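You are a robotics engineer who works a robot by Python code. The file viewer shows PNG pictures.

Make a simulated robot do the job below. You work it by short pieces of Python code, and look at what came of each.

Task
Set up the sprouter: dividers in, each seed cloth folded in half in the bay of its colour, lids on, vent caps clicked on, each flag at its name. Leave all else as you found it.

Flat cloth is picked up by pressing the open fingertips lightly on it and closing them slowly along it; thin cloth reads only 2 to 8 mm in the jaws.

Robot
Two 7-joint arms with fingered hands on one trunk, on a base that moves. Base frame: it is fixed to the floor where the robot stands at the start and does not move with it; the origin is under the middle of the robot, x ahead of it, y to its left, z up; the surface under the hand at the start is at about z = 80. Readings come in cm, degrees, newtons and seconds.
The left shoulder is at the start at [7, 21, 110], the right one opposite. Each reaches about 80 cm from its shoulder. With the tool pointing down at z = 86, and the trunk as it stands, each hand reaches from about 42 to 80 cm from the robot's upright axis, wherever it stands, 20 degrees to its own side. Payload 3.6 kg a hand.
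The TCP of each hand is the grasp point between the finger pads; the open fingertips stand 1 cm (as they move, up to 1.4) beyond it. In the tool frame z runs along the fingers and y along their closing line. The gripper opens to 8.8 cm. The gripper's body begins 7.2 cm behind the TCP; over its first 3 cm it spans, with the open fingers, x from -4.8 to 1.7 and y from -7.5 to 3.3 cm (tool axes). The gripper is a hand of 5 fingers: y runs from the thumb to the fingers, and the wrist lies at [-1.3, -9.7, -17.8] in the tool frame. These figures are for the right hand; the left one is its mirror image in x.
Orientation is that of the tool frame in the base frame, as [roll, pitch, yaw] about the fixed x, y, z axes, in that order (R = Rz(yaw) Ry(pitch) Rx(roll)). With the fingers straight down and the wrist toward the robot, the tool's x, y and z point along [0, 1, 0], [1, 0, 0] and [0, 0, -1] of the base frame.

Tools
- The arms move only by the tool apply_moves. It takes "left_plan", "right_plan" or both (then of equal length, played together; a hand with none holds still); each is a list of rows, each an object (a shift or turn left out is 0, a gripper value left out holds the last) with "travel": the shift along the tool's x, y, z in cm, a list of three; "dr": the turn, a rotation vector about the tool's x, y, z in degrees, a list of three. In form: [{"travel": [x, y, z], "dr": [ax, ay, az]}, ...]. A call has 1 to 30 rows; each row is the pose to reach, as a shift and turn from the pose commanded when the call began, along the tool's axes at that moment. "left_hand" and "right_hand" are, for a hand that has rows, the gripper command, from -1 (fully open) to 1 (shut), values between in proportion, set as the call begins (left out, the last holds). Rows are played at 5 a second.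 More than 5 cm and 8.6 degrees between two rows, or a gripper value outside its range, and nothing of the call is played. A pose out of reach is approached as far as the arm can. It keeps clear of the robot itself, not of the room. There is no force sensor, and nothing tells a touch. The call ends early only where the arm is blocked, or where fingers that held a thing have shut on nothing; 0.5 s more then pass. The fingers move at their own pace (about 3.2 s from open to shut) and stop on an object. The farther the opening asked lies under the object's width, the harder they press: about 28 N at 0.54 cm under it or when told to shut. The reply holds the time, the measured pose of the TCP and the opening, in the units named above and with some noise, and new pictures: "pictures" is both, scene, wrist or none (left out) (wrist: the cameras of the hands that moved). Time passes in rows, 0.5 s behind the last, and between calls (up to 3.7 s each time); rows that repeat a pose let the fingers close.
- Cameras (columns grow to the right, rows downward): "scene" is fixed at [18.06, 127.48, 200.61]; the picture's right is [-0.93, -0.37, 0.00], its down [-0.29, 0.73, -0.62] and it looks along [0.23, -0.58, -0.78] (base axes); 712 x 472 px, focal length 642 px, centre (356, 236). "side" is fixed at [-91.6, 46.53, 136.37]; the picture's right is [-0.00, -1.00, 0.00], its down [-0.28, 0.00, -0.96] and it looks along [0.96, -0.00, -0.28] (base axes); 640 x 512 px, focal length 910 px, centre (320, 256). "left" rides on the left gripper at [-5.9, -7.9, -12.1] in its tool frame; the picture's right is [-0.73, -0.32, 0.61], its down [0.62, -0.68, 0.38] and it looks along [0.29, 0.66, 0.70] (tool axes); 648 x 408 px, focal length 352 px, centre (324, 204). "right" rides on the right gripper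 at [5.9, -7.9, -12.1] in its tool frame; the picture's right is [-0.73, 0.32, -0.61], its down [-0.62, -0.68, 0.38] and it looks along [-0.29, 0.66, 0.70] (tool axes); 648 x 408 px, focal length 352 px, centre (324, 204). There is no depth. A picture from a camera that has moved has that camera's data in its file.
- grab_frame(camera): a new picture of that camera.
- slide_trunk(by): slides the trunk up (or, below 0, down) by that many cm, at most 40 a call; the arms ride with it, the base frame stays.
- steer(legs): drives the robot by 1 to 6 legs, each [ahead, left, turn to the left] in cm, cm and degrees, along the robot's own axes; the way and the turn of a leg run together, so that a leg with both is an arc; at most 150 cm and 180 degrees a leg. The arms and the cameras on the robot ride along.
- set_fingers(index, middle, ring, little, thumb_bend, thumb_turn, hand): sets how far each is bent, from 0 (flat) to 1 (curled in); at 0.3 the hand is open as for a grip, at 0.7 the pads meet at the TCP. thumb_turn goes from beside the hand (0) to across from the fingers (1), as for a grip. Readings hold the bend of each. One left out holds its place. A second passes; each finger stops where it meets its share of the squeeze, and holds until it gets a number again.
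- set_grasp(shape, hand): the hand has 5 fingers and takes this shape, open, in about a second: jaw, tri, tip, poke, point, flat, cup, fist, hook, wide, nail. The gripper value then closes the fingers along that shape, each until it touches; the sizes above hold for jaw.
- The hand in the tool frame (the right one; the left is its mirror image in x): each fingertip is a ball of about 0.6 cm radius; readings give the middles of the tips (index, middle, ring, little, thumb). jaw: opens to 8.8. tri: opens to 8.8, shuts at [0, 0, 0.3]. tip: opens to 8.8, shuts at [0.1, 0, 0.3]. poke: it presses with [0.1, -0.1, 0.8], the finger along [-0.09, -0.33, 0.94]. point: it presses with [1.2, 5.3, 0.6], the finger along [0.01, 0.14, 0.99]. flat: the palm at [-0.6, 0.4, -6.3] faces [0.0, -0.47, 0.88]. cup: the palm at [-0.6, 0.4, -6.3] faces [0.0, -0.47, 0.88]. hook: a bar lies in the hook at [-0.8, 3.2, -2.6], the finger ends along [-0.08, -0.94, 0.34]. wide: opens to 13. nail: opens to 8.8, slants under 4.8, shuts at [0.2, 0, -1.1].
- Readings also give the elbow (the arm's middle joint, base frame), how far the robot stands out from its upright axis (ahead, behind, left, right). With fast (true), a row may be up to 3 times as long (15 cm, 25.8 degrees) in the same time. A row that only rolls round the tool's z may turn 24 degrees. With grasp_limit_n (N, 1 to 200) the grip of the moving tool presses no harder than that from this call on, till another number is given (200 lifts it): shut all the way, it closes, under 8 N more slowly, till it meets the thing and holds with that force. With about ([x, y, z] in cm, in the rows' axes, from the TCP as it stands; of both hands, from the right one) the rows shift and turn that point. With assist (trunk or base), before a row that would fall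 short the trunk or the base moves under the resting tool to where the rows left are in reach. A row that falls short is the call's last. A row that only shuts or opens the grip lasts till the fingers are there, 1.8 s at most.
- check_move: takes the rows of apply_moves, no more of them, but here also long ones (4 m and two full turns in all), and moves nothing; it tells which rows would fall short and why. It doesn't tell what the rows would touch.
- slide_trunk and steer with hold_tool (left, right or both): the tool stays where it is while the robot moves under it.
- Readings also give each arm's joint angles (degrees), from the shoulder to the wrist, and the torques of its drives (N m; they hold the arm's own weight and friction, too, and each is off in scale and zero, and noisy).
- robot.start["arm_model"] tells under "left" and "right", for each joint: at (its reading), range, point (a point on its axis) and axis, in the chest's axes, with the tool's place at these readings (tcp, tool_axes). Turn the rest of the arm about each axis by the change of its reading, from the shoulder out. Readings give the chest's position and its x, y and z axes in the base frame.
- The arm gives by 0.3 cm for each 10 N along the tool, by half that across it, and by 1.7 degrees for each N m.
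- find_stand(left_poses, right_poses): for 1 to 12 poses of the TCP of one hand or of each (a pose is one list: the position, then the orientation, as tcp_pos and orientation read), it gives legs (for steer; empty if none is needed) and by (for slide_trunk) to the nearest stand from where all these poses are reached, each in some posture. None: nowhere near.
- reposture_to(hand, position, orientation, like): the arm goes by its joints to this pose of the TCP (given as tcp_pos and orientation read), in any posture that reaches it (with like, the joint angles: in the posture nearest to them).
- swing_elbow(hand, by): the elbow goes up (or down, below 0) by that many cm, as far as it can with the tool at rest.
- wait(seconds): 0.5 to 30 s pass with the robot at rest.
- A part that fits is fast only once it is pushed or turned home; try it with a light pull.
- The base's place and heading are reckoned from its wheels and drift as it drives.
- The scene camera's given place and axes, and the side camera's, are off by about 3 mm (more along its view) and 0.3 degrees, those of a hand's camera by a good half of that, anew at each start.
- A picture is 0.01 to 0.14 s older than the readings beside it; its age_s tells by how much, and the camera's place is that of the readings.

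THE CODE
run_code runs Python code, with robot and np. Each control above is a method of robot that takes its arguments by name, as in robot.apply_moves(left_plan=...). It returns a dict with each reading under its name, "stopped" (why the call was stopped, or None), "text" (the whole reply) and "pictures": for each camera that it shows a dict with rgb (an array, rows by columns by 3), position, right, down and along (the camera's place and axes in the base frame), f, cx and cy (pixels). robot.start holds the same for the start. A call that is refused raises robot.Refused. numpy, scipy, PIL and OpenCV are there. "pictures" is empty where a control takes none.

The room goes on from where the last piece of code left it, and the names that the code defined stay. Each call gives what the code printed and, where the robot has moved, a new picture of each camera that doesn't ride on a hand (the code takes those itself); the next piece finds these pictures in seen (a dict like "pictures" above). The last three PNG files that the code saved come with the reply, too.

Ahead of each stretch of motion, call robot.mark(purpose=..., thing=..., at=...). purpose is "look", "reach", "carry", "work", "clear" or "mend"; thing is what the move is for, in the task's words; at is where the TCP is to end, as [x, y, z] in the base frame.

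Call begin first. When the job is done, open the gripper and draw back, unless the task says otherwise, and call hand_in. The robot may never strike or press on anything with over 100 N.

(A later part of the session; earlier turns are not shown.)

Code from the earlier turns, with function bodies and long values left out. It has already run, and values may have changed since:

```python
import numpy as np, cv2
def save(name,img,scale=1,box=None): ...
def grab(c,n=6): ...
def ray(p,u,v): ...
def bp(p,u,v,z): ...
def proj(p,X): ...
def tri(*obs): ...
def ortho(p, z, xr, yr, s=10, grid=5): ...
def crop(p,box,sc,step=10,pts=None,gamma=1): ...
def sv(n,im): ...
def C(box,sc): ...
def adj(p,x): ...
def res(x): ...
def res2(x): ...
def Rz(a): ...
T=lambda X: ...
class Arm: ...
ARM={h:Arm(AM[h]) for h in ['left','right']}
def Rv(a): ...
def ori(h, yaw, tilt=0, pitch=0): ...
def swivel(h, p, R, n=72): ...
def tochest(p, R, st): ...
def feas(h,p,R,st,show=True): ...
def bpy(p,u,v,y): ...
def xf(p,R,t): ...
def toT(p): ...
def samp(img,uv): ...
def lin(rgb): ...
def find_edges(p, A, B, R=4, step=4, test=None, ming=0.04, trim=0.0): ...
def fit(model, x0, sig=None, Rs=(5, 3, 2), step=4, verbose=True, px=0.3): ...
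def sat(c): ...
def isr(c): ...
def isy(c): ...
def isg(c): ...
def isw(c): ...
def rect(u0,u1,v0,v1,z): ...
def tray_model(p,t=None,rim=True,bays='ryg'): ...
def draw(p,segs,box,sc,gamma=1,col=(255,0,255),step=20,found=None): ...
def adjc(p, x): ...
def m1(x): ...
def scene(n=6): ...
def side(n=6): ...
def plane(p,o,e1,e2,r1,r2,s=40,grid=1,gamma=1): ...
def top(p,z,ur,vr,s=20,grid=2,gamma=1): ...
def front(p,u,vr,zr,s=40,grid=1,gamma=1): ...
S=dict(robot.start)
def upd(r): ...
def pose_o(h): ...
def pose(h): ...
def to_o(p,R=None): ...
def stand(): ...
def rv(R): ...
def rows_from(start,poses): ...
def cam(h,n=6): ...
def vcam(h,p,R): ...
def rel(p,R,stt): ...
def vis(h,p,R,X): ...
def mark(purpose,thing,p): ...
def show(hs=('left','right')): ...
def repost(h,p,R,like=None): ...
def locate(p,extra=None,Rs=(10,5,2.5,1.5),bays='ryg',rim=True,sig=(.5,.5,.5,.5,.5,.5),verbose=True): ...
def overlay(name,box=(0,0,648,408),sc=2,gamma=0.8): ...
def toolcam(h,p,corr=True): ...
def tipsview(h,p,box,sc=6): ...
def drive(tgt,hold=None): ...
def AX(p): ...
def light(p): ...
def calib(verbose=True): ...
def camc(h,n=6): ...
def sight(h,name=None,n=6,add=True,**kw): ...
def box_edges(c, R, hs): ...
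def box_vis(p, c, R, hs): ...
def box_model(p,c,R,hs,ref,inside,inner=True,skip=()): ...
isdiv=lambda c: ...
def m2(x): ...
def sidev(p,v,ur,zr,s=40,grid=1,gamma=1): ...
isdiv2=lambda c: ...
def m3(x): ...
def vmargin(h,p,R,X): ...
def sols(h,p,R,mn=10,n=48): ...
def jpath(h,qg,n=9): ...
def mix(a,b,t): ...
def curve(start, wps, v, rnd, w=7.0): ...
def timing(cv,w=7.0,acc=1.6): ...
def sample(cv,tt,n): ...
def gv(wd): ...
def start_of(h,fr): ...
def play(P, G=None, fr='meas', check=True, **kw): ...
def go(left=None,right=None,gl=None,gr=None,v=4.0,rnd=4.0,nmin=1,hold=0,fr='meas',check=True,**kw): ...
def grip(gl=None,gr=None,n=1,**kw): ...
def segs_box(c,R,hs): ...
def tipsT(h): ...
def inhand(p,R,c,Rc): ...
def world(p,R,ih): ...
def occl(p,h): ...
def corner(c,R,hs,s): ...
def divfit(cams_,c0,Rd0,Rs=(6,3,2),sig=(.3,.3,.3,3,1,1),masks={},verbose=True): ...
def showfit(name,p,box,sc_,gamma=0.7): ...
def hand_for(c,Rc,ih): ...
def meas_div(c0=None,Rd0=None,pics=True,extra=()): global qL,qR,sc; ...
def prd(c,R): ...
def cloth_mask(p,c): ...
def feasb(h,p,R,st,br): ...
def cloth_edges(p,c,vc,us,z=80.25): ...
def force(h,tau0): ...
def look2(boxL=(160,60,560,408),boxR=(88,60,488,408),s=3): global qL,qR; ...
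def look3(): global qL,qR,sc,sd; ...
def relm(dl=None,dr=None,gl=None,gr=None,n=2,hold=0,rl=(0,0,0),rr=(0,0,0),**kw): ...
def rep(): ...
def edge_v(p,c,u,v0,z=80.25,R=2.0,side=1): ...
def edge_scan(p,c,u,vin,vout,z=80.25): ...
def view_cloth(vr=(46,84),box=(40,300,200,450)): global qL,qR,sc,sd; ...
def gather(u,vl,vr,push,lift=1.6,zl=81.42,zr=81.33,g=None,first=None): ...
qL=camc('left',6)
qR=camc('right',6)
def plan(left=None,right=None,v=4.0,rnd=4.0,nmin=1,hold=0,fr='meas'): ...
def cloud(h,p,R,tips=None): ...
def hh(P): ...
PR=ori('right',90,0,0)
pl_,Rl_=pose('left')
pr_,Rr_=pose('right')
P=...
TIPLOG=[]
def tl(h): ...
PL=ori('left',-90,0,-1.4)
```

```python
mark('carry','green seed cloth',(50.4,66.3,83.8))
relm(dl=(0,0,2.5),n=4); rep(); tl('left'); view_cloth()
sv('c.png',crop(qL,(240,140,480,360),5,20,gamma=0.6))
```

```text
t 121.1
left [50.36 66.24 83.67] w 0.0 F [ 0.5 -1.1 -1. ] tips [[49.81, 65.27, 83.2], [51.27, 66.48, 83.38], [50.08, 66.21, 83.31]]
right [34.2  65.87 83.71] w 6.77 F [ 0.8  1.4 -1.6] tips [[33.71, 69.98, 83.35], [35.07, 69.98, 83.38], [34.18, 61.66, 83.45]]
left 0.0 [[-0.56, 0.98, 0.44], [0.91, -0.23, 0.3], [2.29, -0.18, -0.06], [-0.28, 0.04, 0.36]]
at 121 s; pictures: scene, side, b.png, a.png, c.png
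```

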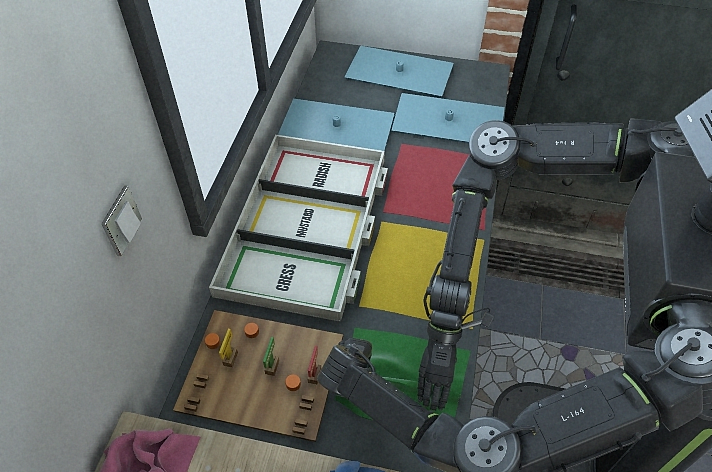

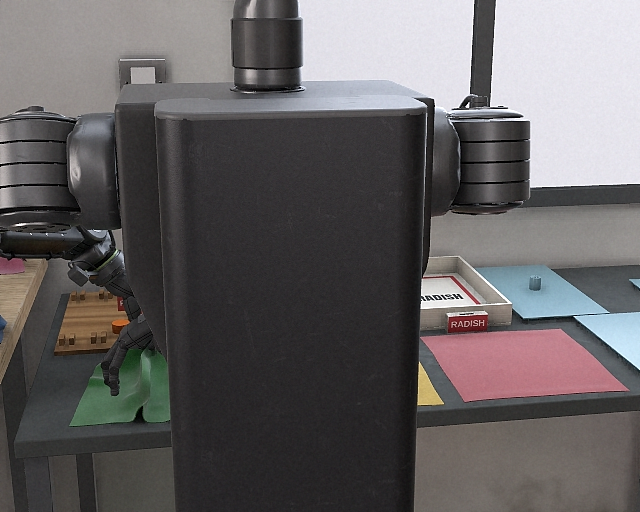

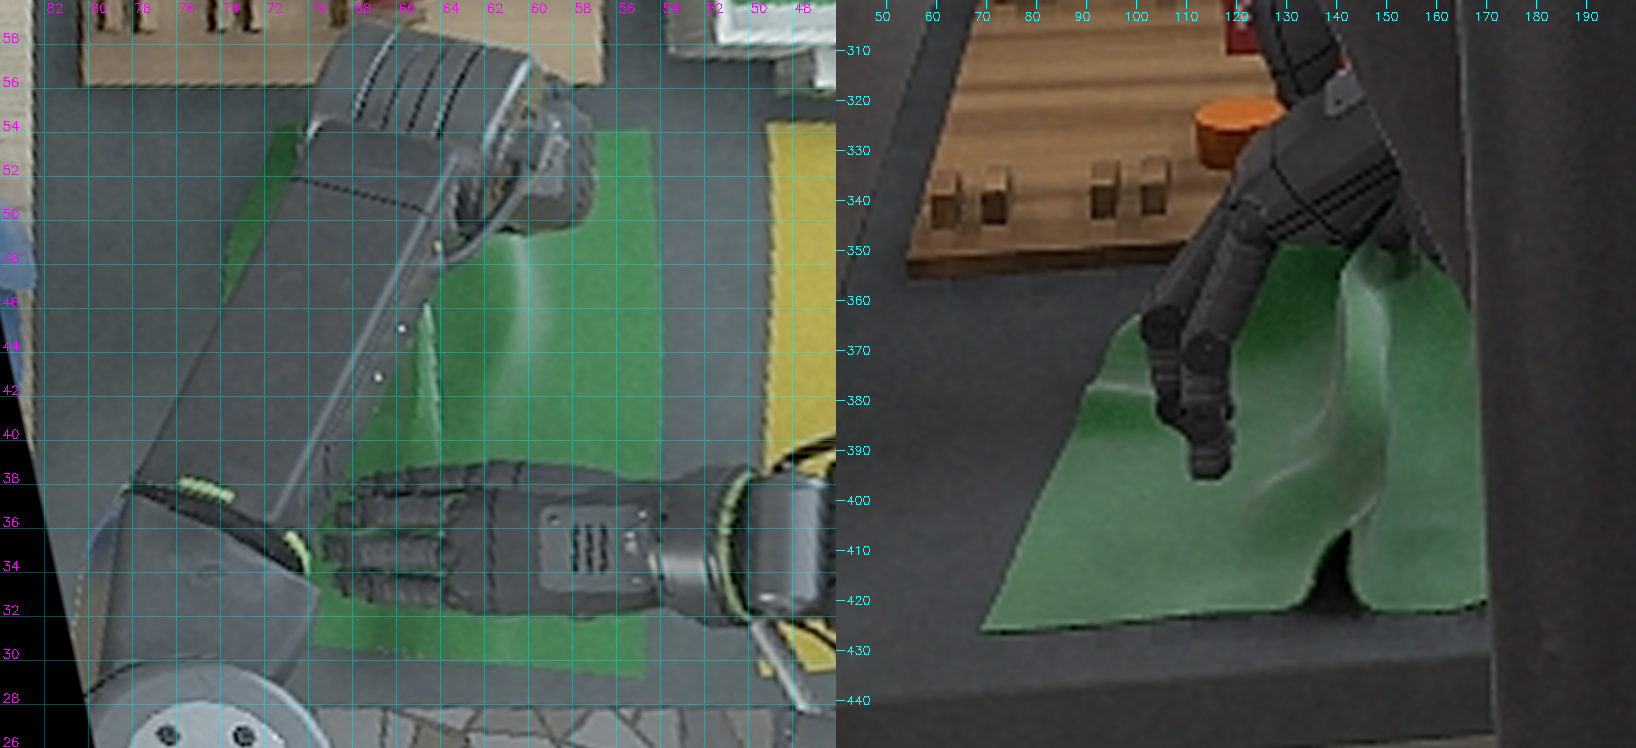

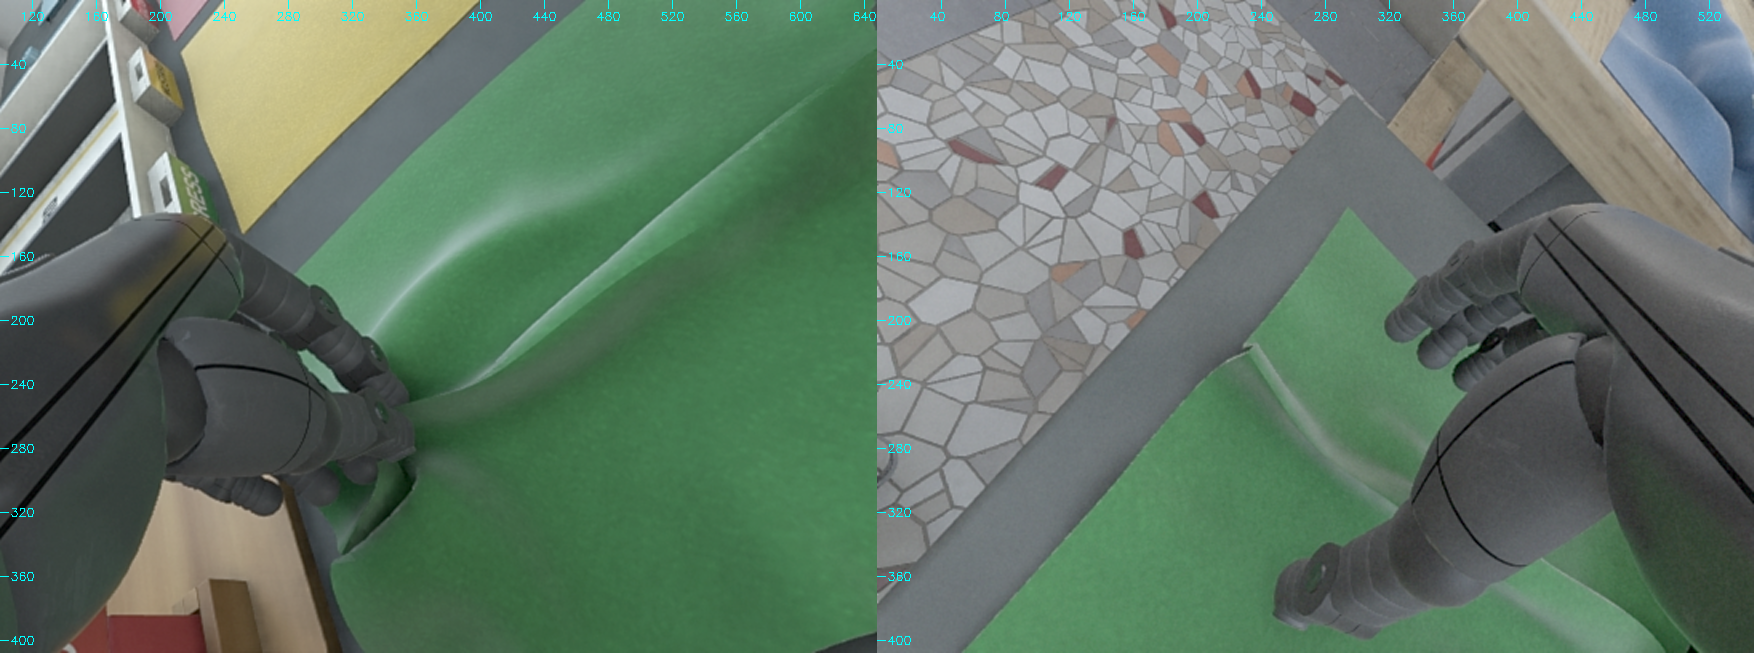

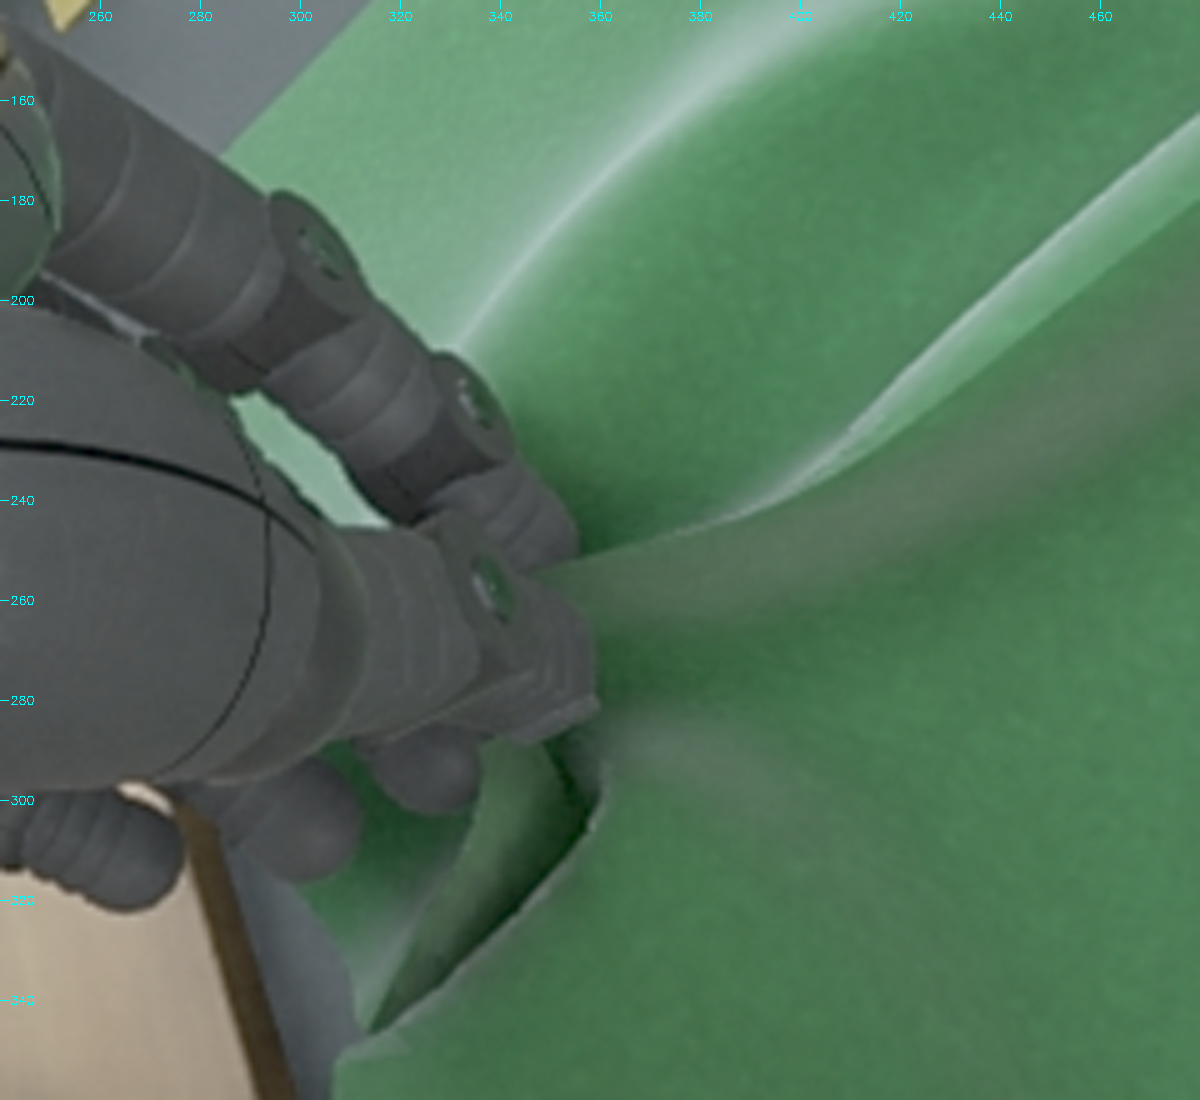

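```python
TAU={h:np.array(S[h+'_joint torques']) for h in ARM}
PR=ori('right',90,0,3)
mark('reach','green seed cloth',(34.0,67.0,81.25))
go(right=[(np.array([34.0,66.9,82.3]),PR),(np.array([34.0,67.0,81.25]),PR,0.5)],v=0.8,rnd=0.3,gr=-1); rep(); tl('right')
mark('work','green seed cloth',(34.0,67.0,81.25))
grip(gr=gv(3.0),n=9); rep(); tl('right'); view_cloth()
```

```text
t 122.5
left [50.32 66.19 83.69] w 0.0 F [-0.1  0.2  0.3] tips [[49.77, 65.23, 83.22], [51.23, 66.43, 83.4], [50.04, 66.16, 83.33]]
right [34.07 67.03 81.21] w 8.21 F [-0.3 -1.1  0.9] tips [[33.62, 71.88, 81.32], [34.96, 71.99, 81.23], [34.14, 62.0, 80.94]]
right 8.21 [[0.46, 4.85, 0.13], [-0.88, 4.96, 0.23], [-2.32, 5.1, -0.01], [-0.07, -5.04, 0.01]]
t 125.7
left [50.33 66.2  83.7 ] w 0.0 F [-0.5  1.   1.4] tips [[49.77, 65.24, 83.23], [51.24, 66.44, 83.41], [50.05, 66.17, 83.34]]
right [34.05 67.05 81.27] w 2.88 F [0.1 0.6 2.6] tips [[33.54, 69.12, 81.06], [34.89, 69.15, 80.94], [34.13, 64.93, 80.87]]
right 2.88 [[0.51, 2.05, 0.31], [-0.84, 2.08, 0.43], [-2.31, 2.2, 0.0], [-0.09, -2.14, 0.29]]
at 126 s; pictures: scene, side, b.png, a.png
```

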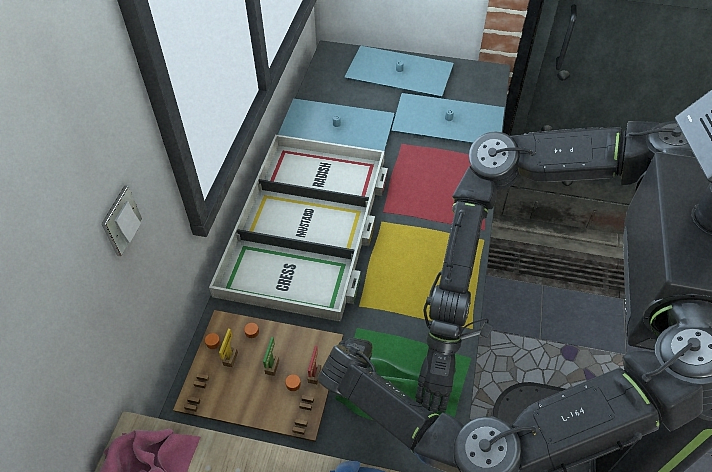

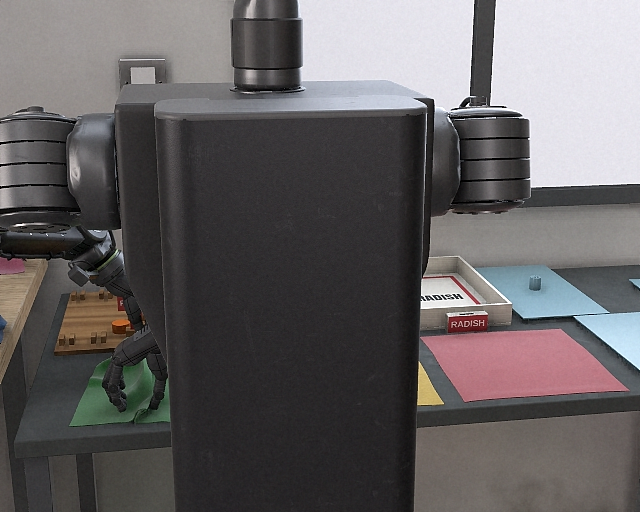

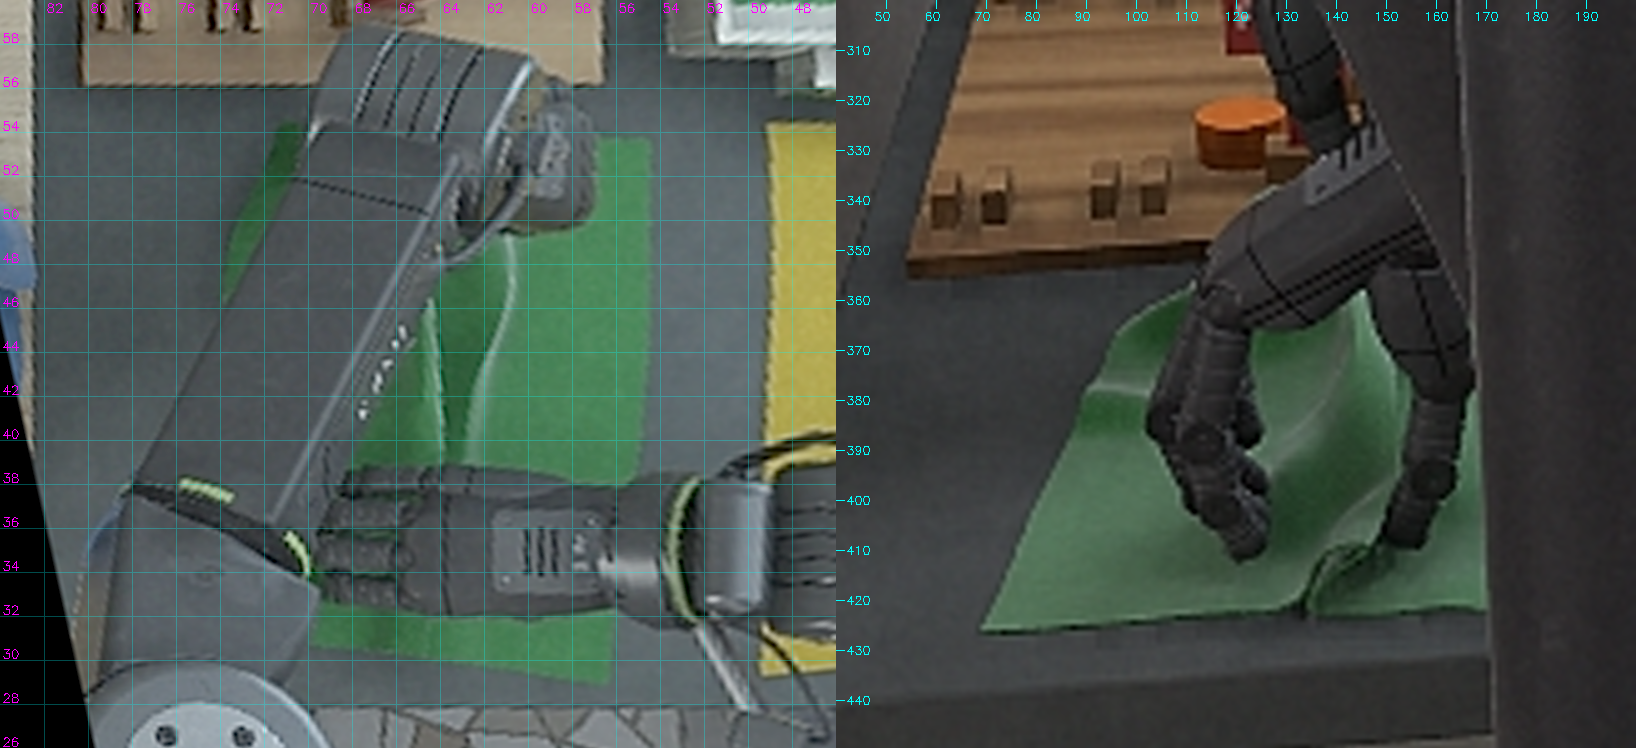

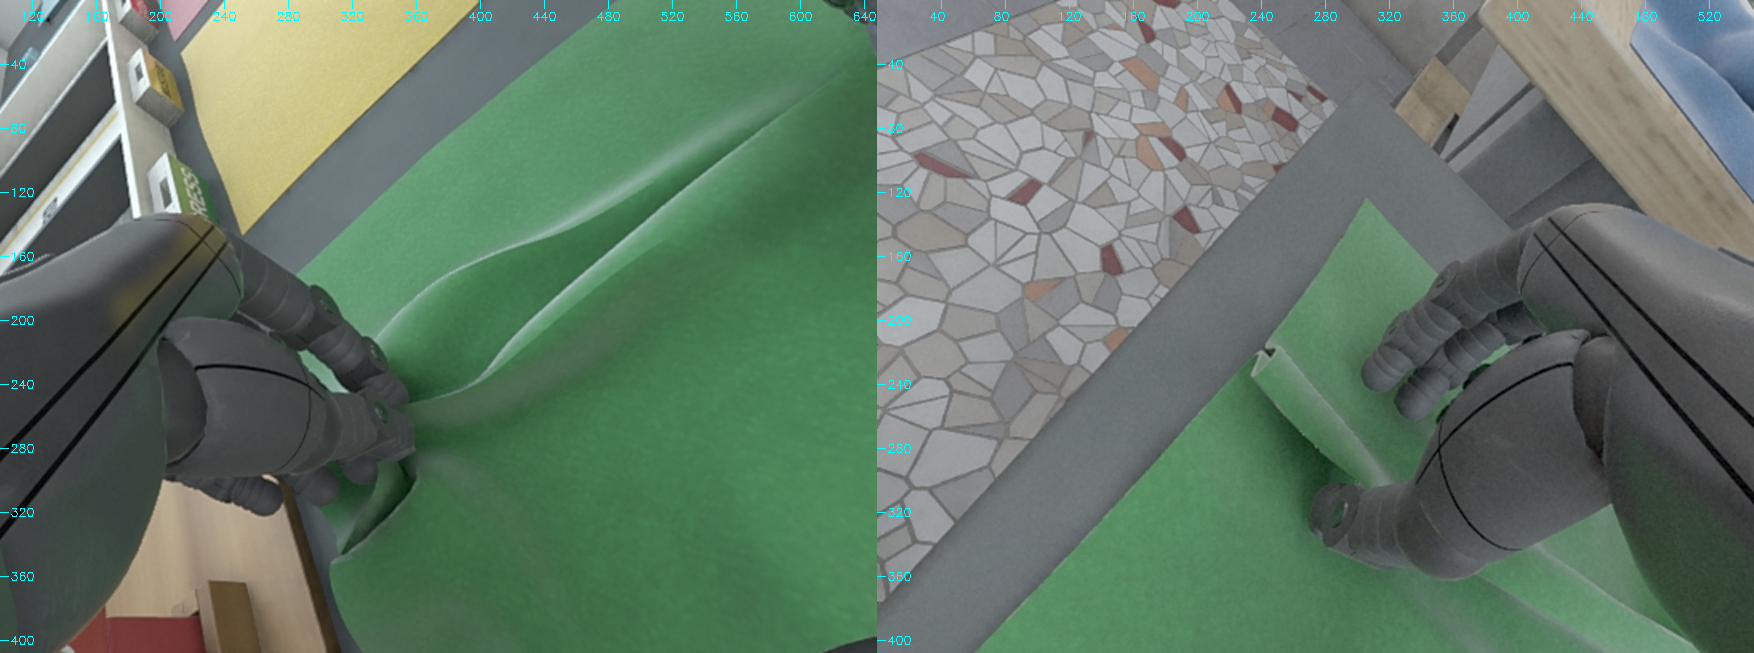

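```python
grip(gr=1,n=6); rep(); tl('right')
qR=camc('right',2); a1=crop(qR,(180,140,420,360),3.5,20,gamma=0.6)
mark('carry','green seed cloth',(34.0,66.3,83.8))
relm(dr=(0,-0.5,2.5),n=4); rep(); tl('right'); view_cloth()
sv('c.png',np.hstack([a1,crop(qR,(180,140,420,360),3.5,20,gamma=0.6)]))
```

```text
t 128.5
left [50.33 66.2  83.7 ] w 0.0 F [-0.4  0.9  1.2] tips [[49.77, 65.24, 83.23], [51.24, 66.44, 83.41], [50.05, 66.17, 83.34]]
right [34.06 67.05 81.25] w 0.0 F [-0.1  0.6  2.4] tips [[33.59, 67.16, 80.9], [34.94, 66.97, 81.02], [34.06, 66.18, 81.12]]
right 0.0 [[0.47, 0.09, 0.35], [-0.88, -0.09, 0.22], [-2.27, -0.16, -0.08], [-0.01, -0.88, 0.08]]
t 129.8
left [50.32 66.19 83.7 ] w 0.0 F [-0.2  0.7  1.1] tips [[49.77, 65.23, 83.23], [51.23, 66.43, 83.41], [50.04, 66.16, 83.34]]
right [34.05 66.52 83.66] w 0.0 F [ 0.3  1.8 -1.6] tips [[33.58, 66.63, 83.31], [34.93, 66.44, 83.43], [34.06, 65.65, 83.53]]
right 0.0 [[0.47, 0.09, 0.35], [-0.88, -0.09, 0.22], [-2.27, -0.16, -0.08], [-0.01, -0.88, 0.08]]
at 130 s; pictures: scene, side, b.png, a.png, c.png
```

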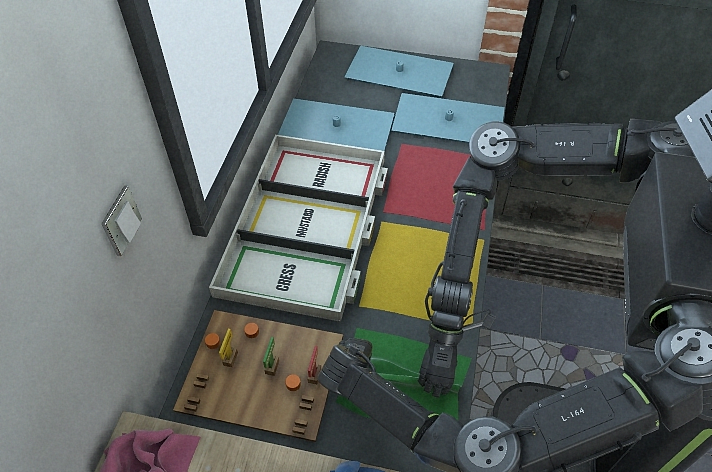

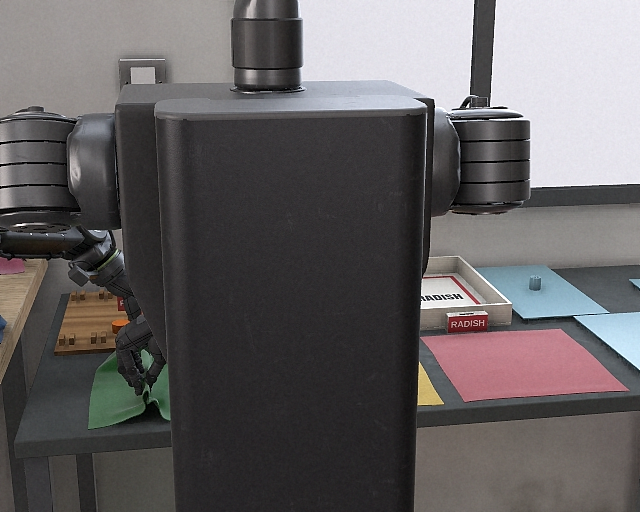

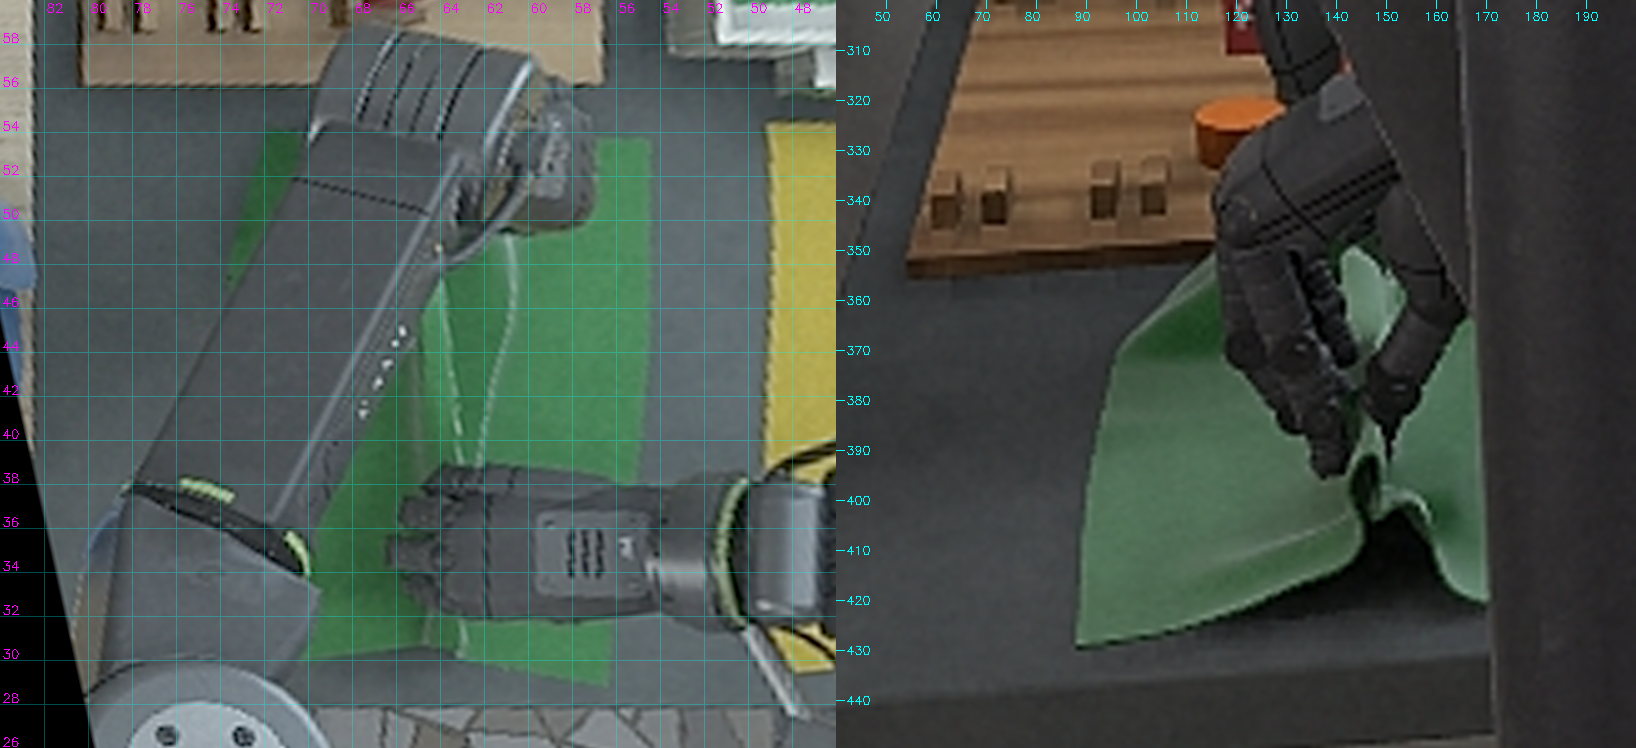

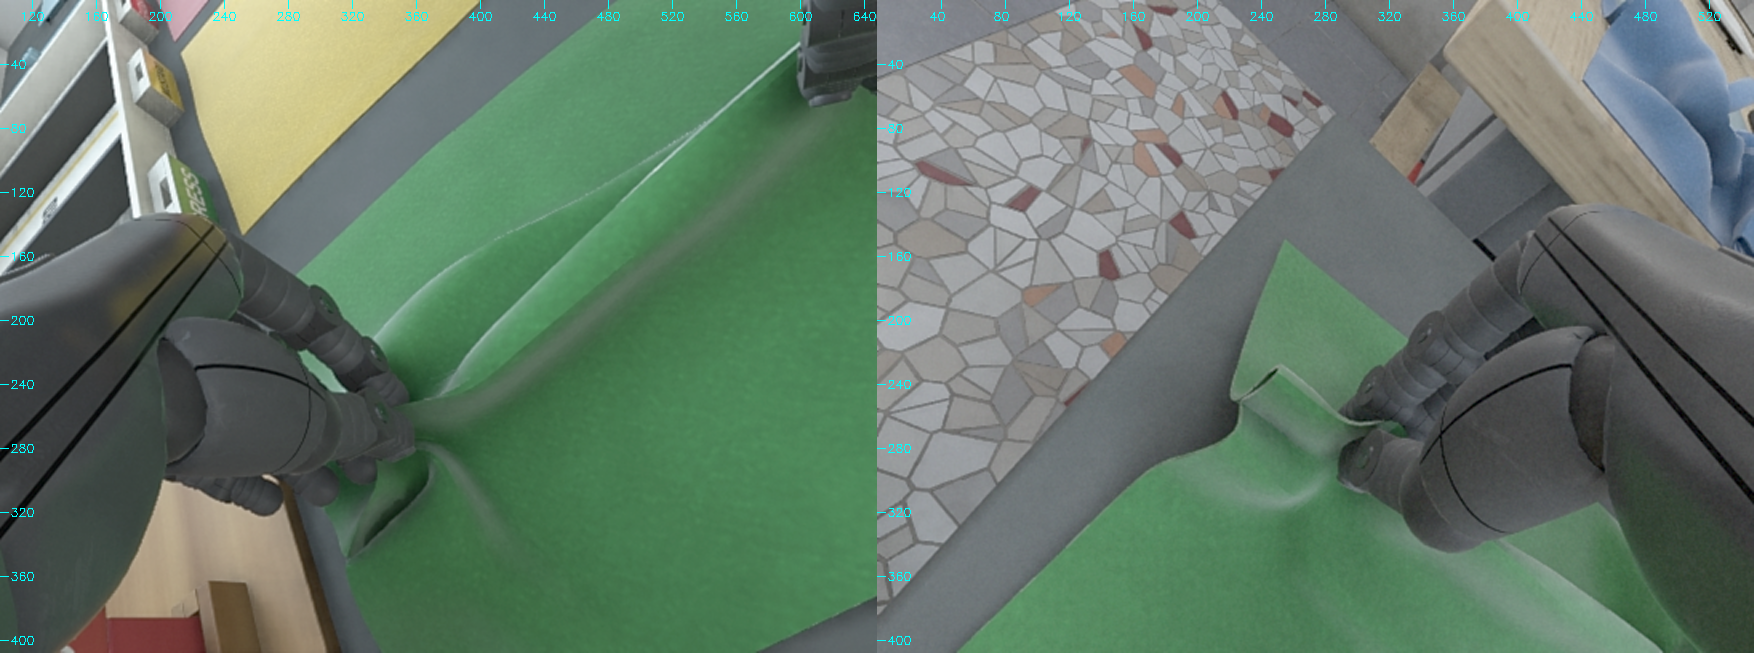

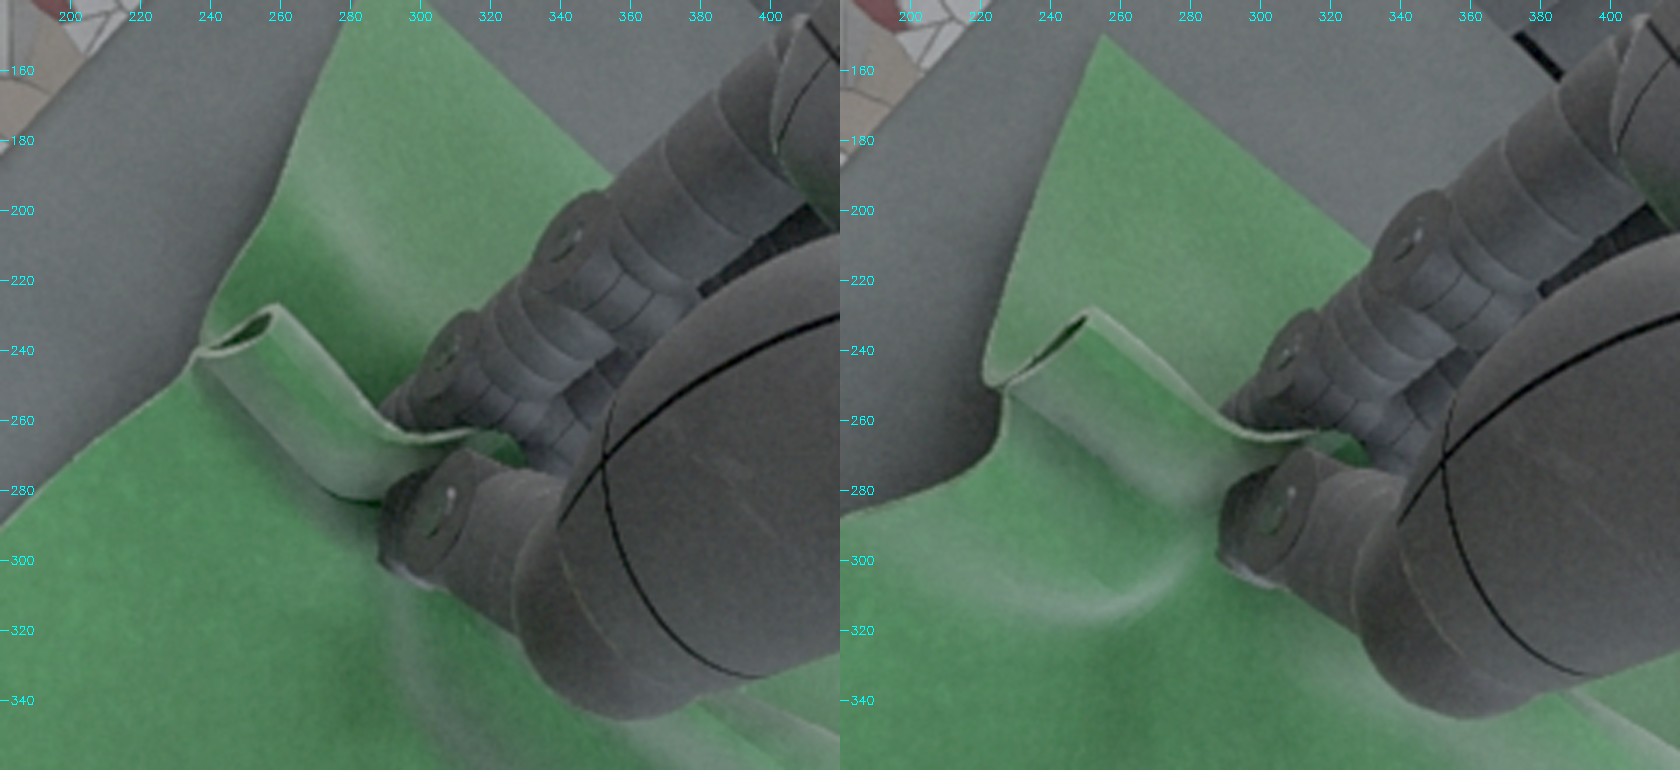

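```python
pl_,Rl_=pose('left'); pr_,Rr_=pose('right')
PL=ori('left',-90,0,0); PR=ori('right',90,0,0)
mark('carry','green seed cloth',(50.4,64.5,97))
go(left=[(np.array([50.4,64.7,97.]),PL)],right=[(np.array([33.9,64.7,97.]),PR)],v=1.8); show(); tl('left'); tl('right')
qL=camc('left',2); qR=camc('right',2); sc=scene(3); sd=side(3)
sv('a.png',np.hstack([crop(qL,(100,0,648,408),1.6,40,gamma=0.7),crop(qR,(0,0,548,408),1.6,40,gamma=0.6)]))
sv('b.png',np.hstack([crop(sd,(60,250,200,440),5,20,gamma=0.7),crop(sc,(310,270,500,460),5,20,gamma=0.7)]))
```

```text
t 131.9 stopped None stand [ -6.05  52.27  -0.27 120.26]
left [50.43 64.73 97.  ] y [ 0.002 -1.     0.002] z [-0.002 -0.002 -1.   ] w 0.0 q [80.2, 39.2, -83.8, 77.3, -66.4, 66.6, 121.1] elb [ 27.  90. 116.]
right [33.84 64.68 97.03] y [0.003 1.    0.007] z [ 0.001  0.007 -1.   ] w 0.0 q [97.1, 12.4, -107.3, 103.7, 93.2, -35.7, -0.4] elb [ 31.  27. 123.]
left 0.0 [[-0.56, 0.98, 0.44], [0.87, -0.33, 0.24], [2.29, -0.18, -0.06], [-0.28, 0.04, 0.36]]
right 0.0 [[0.47, 0.09, 0.35], [-0.88, -0.09, 0.22], [-2.3, -0.12, -0.06], [-0.01, -0.88, 0.08]]
at 133 s; pictures: scene, side, a.png, b.png
```

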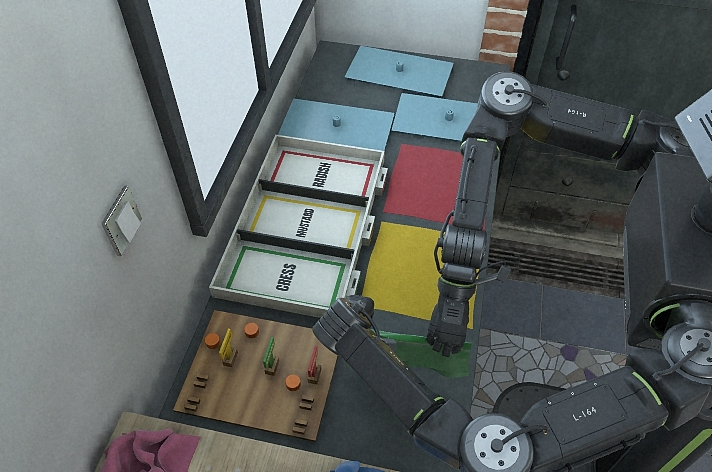

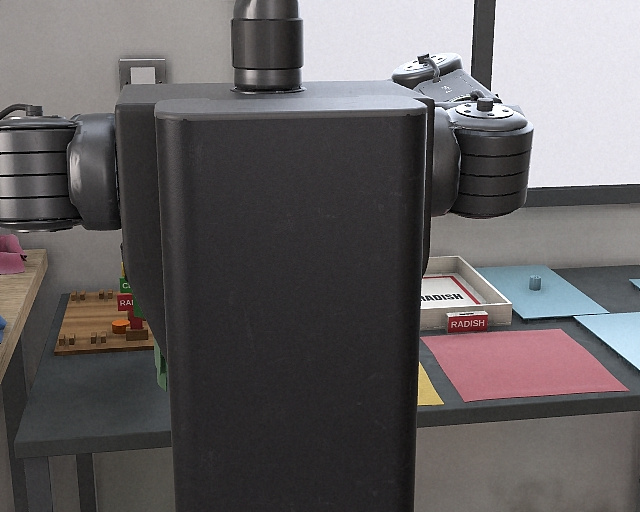

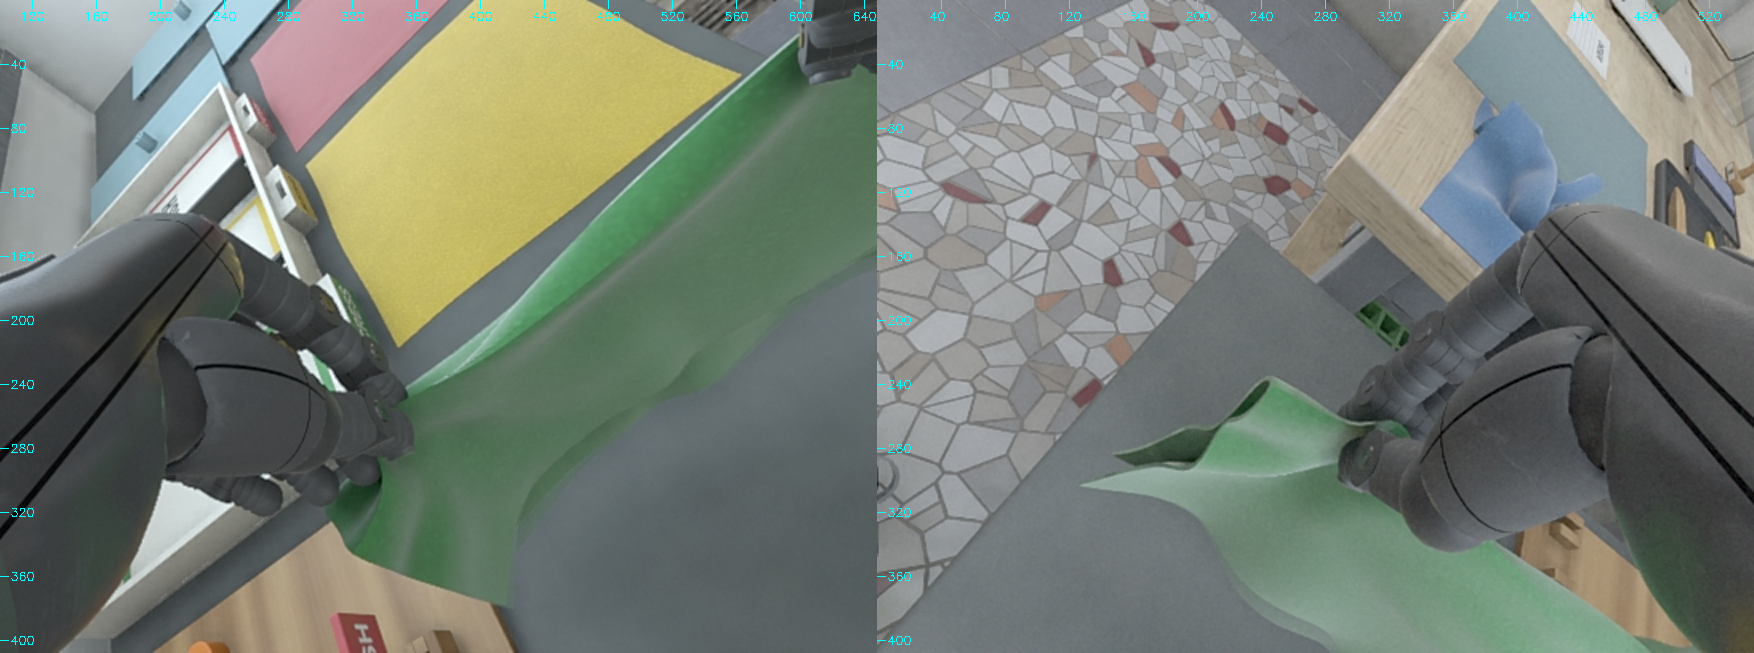

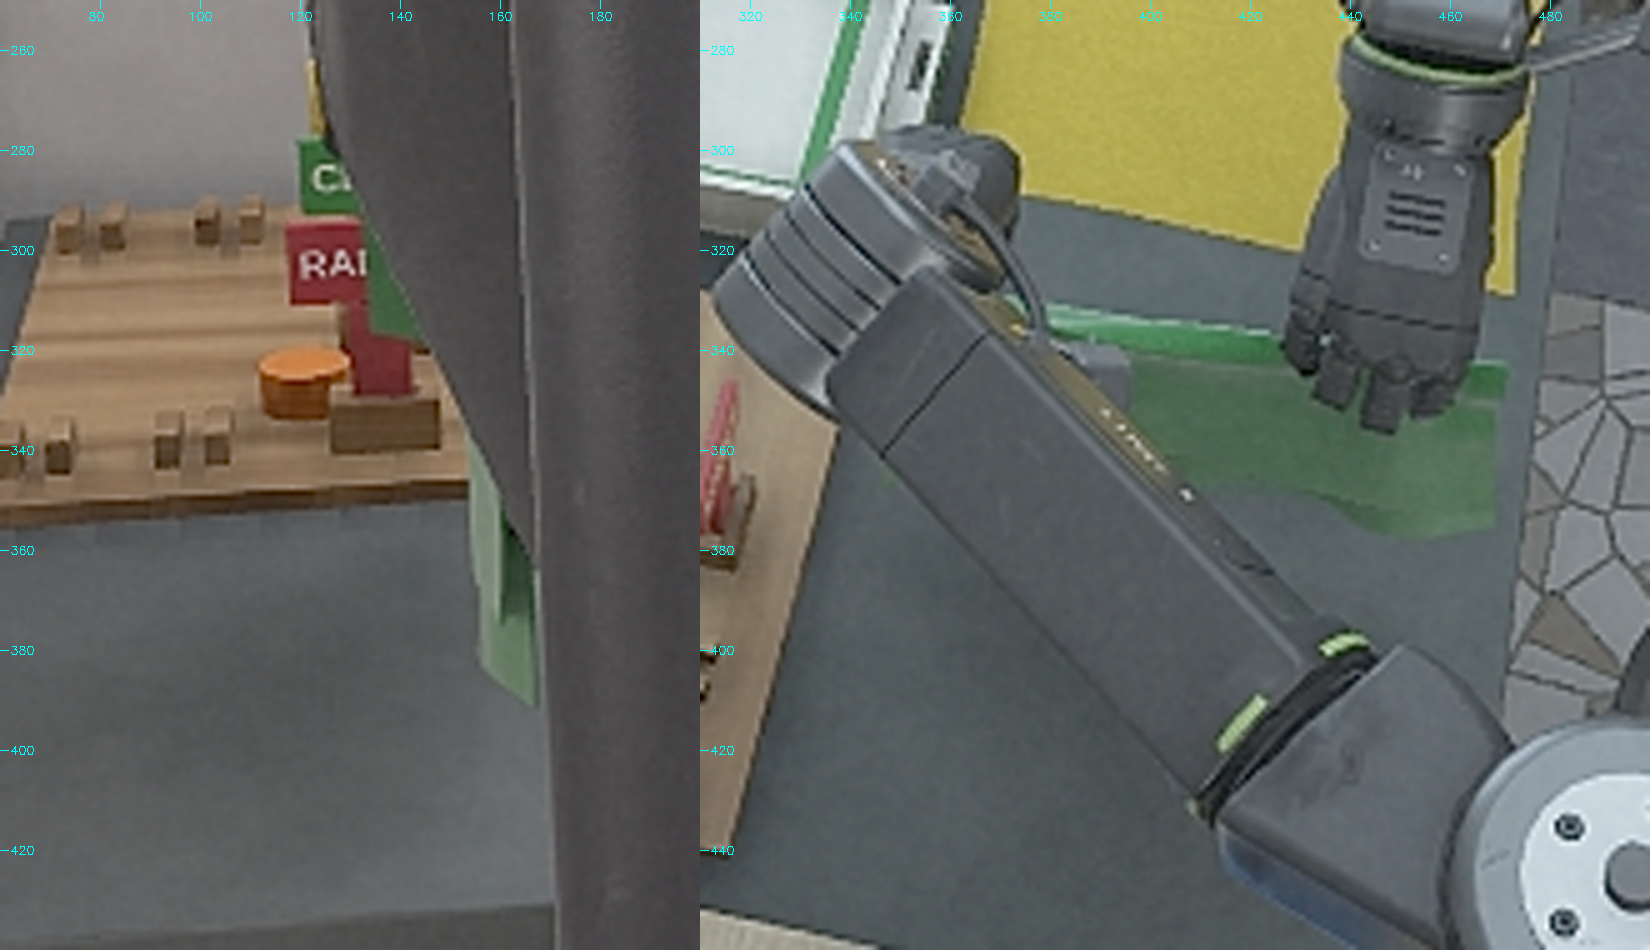

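```python
print('nearL',tri((sd,160,374),(qR,147,283)),'nearL2',tri((sc,469,375),(qR,147,283)))
print('nearR',tri((sd,167.3,391),(qR,127,303)))
print('farL',tri((sd,133.5,316.5),(qL,419,378)),tri((sc,347,367),(qL,419,378)))
print('crest near',tri((sc,471.5,343.5),(qR,247,236)))
def on_v(p,u,v,vv):
    o,d=ray(p,u,v); return o+d*(vv-o[1])/d[1]
print(np.round([on_v(qL,*uv,65) for uv in [(419,378),(425,318),(470,275),(540,238),(600,185),(648,155)]],1))
print(np.round([on_v(qR,*uv,64.3) for uv in [(127,303),(190,315),(230,375),(282,403)]],1))
sv('a.png',crop(qL,(280,180,648,408),4.5,20,gamma=0.6))
```

```text
nearL (array([29.37394024, 63.66004891, 87.59819557]), [0.10468609895512539, 0.10468609895512174]) nearL2 (array([29.4732185 , 63.89818005, 87.16607869]), [0.056771402386424794, 0.05677140238641513])
nearR (array([29.34408189, 62.86715357, 85.11529011]), [0.14496280631905661, 0.14496280631905936])
farL (array([52.80402462, 67.63982877, 87.25159067]), [0.02776625961232443, 0.027766259612332412]) (array([52.7084522 , 67.64763047, 87.74738165]), [0.10435871855687333, 0.10435871855686053])
crest near (array([30.50231385, 63.41858485, 98.24295124]), [0.15899063981696682, 0.15899063981697015])
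[[57.2 65.  75.7]
 [50.6 65.  87.5]
 [46.7 65.  89.3]
 [42.6 65.  88.2]
 [39.1 65.  89.7]
 [36.8 65.  89.5]]
[[29.7 64.3 80.1]
 [32.9 64.3 85.2]
 [40.1 64.3 77.7]
 [45.3 64.3 78.6]]
at 133 s; pictures: a.png
```

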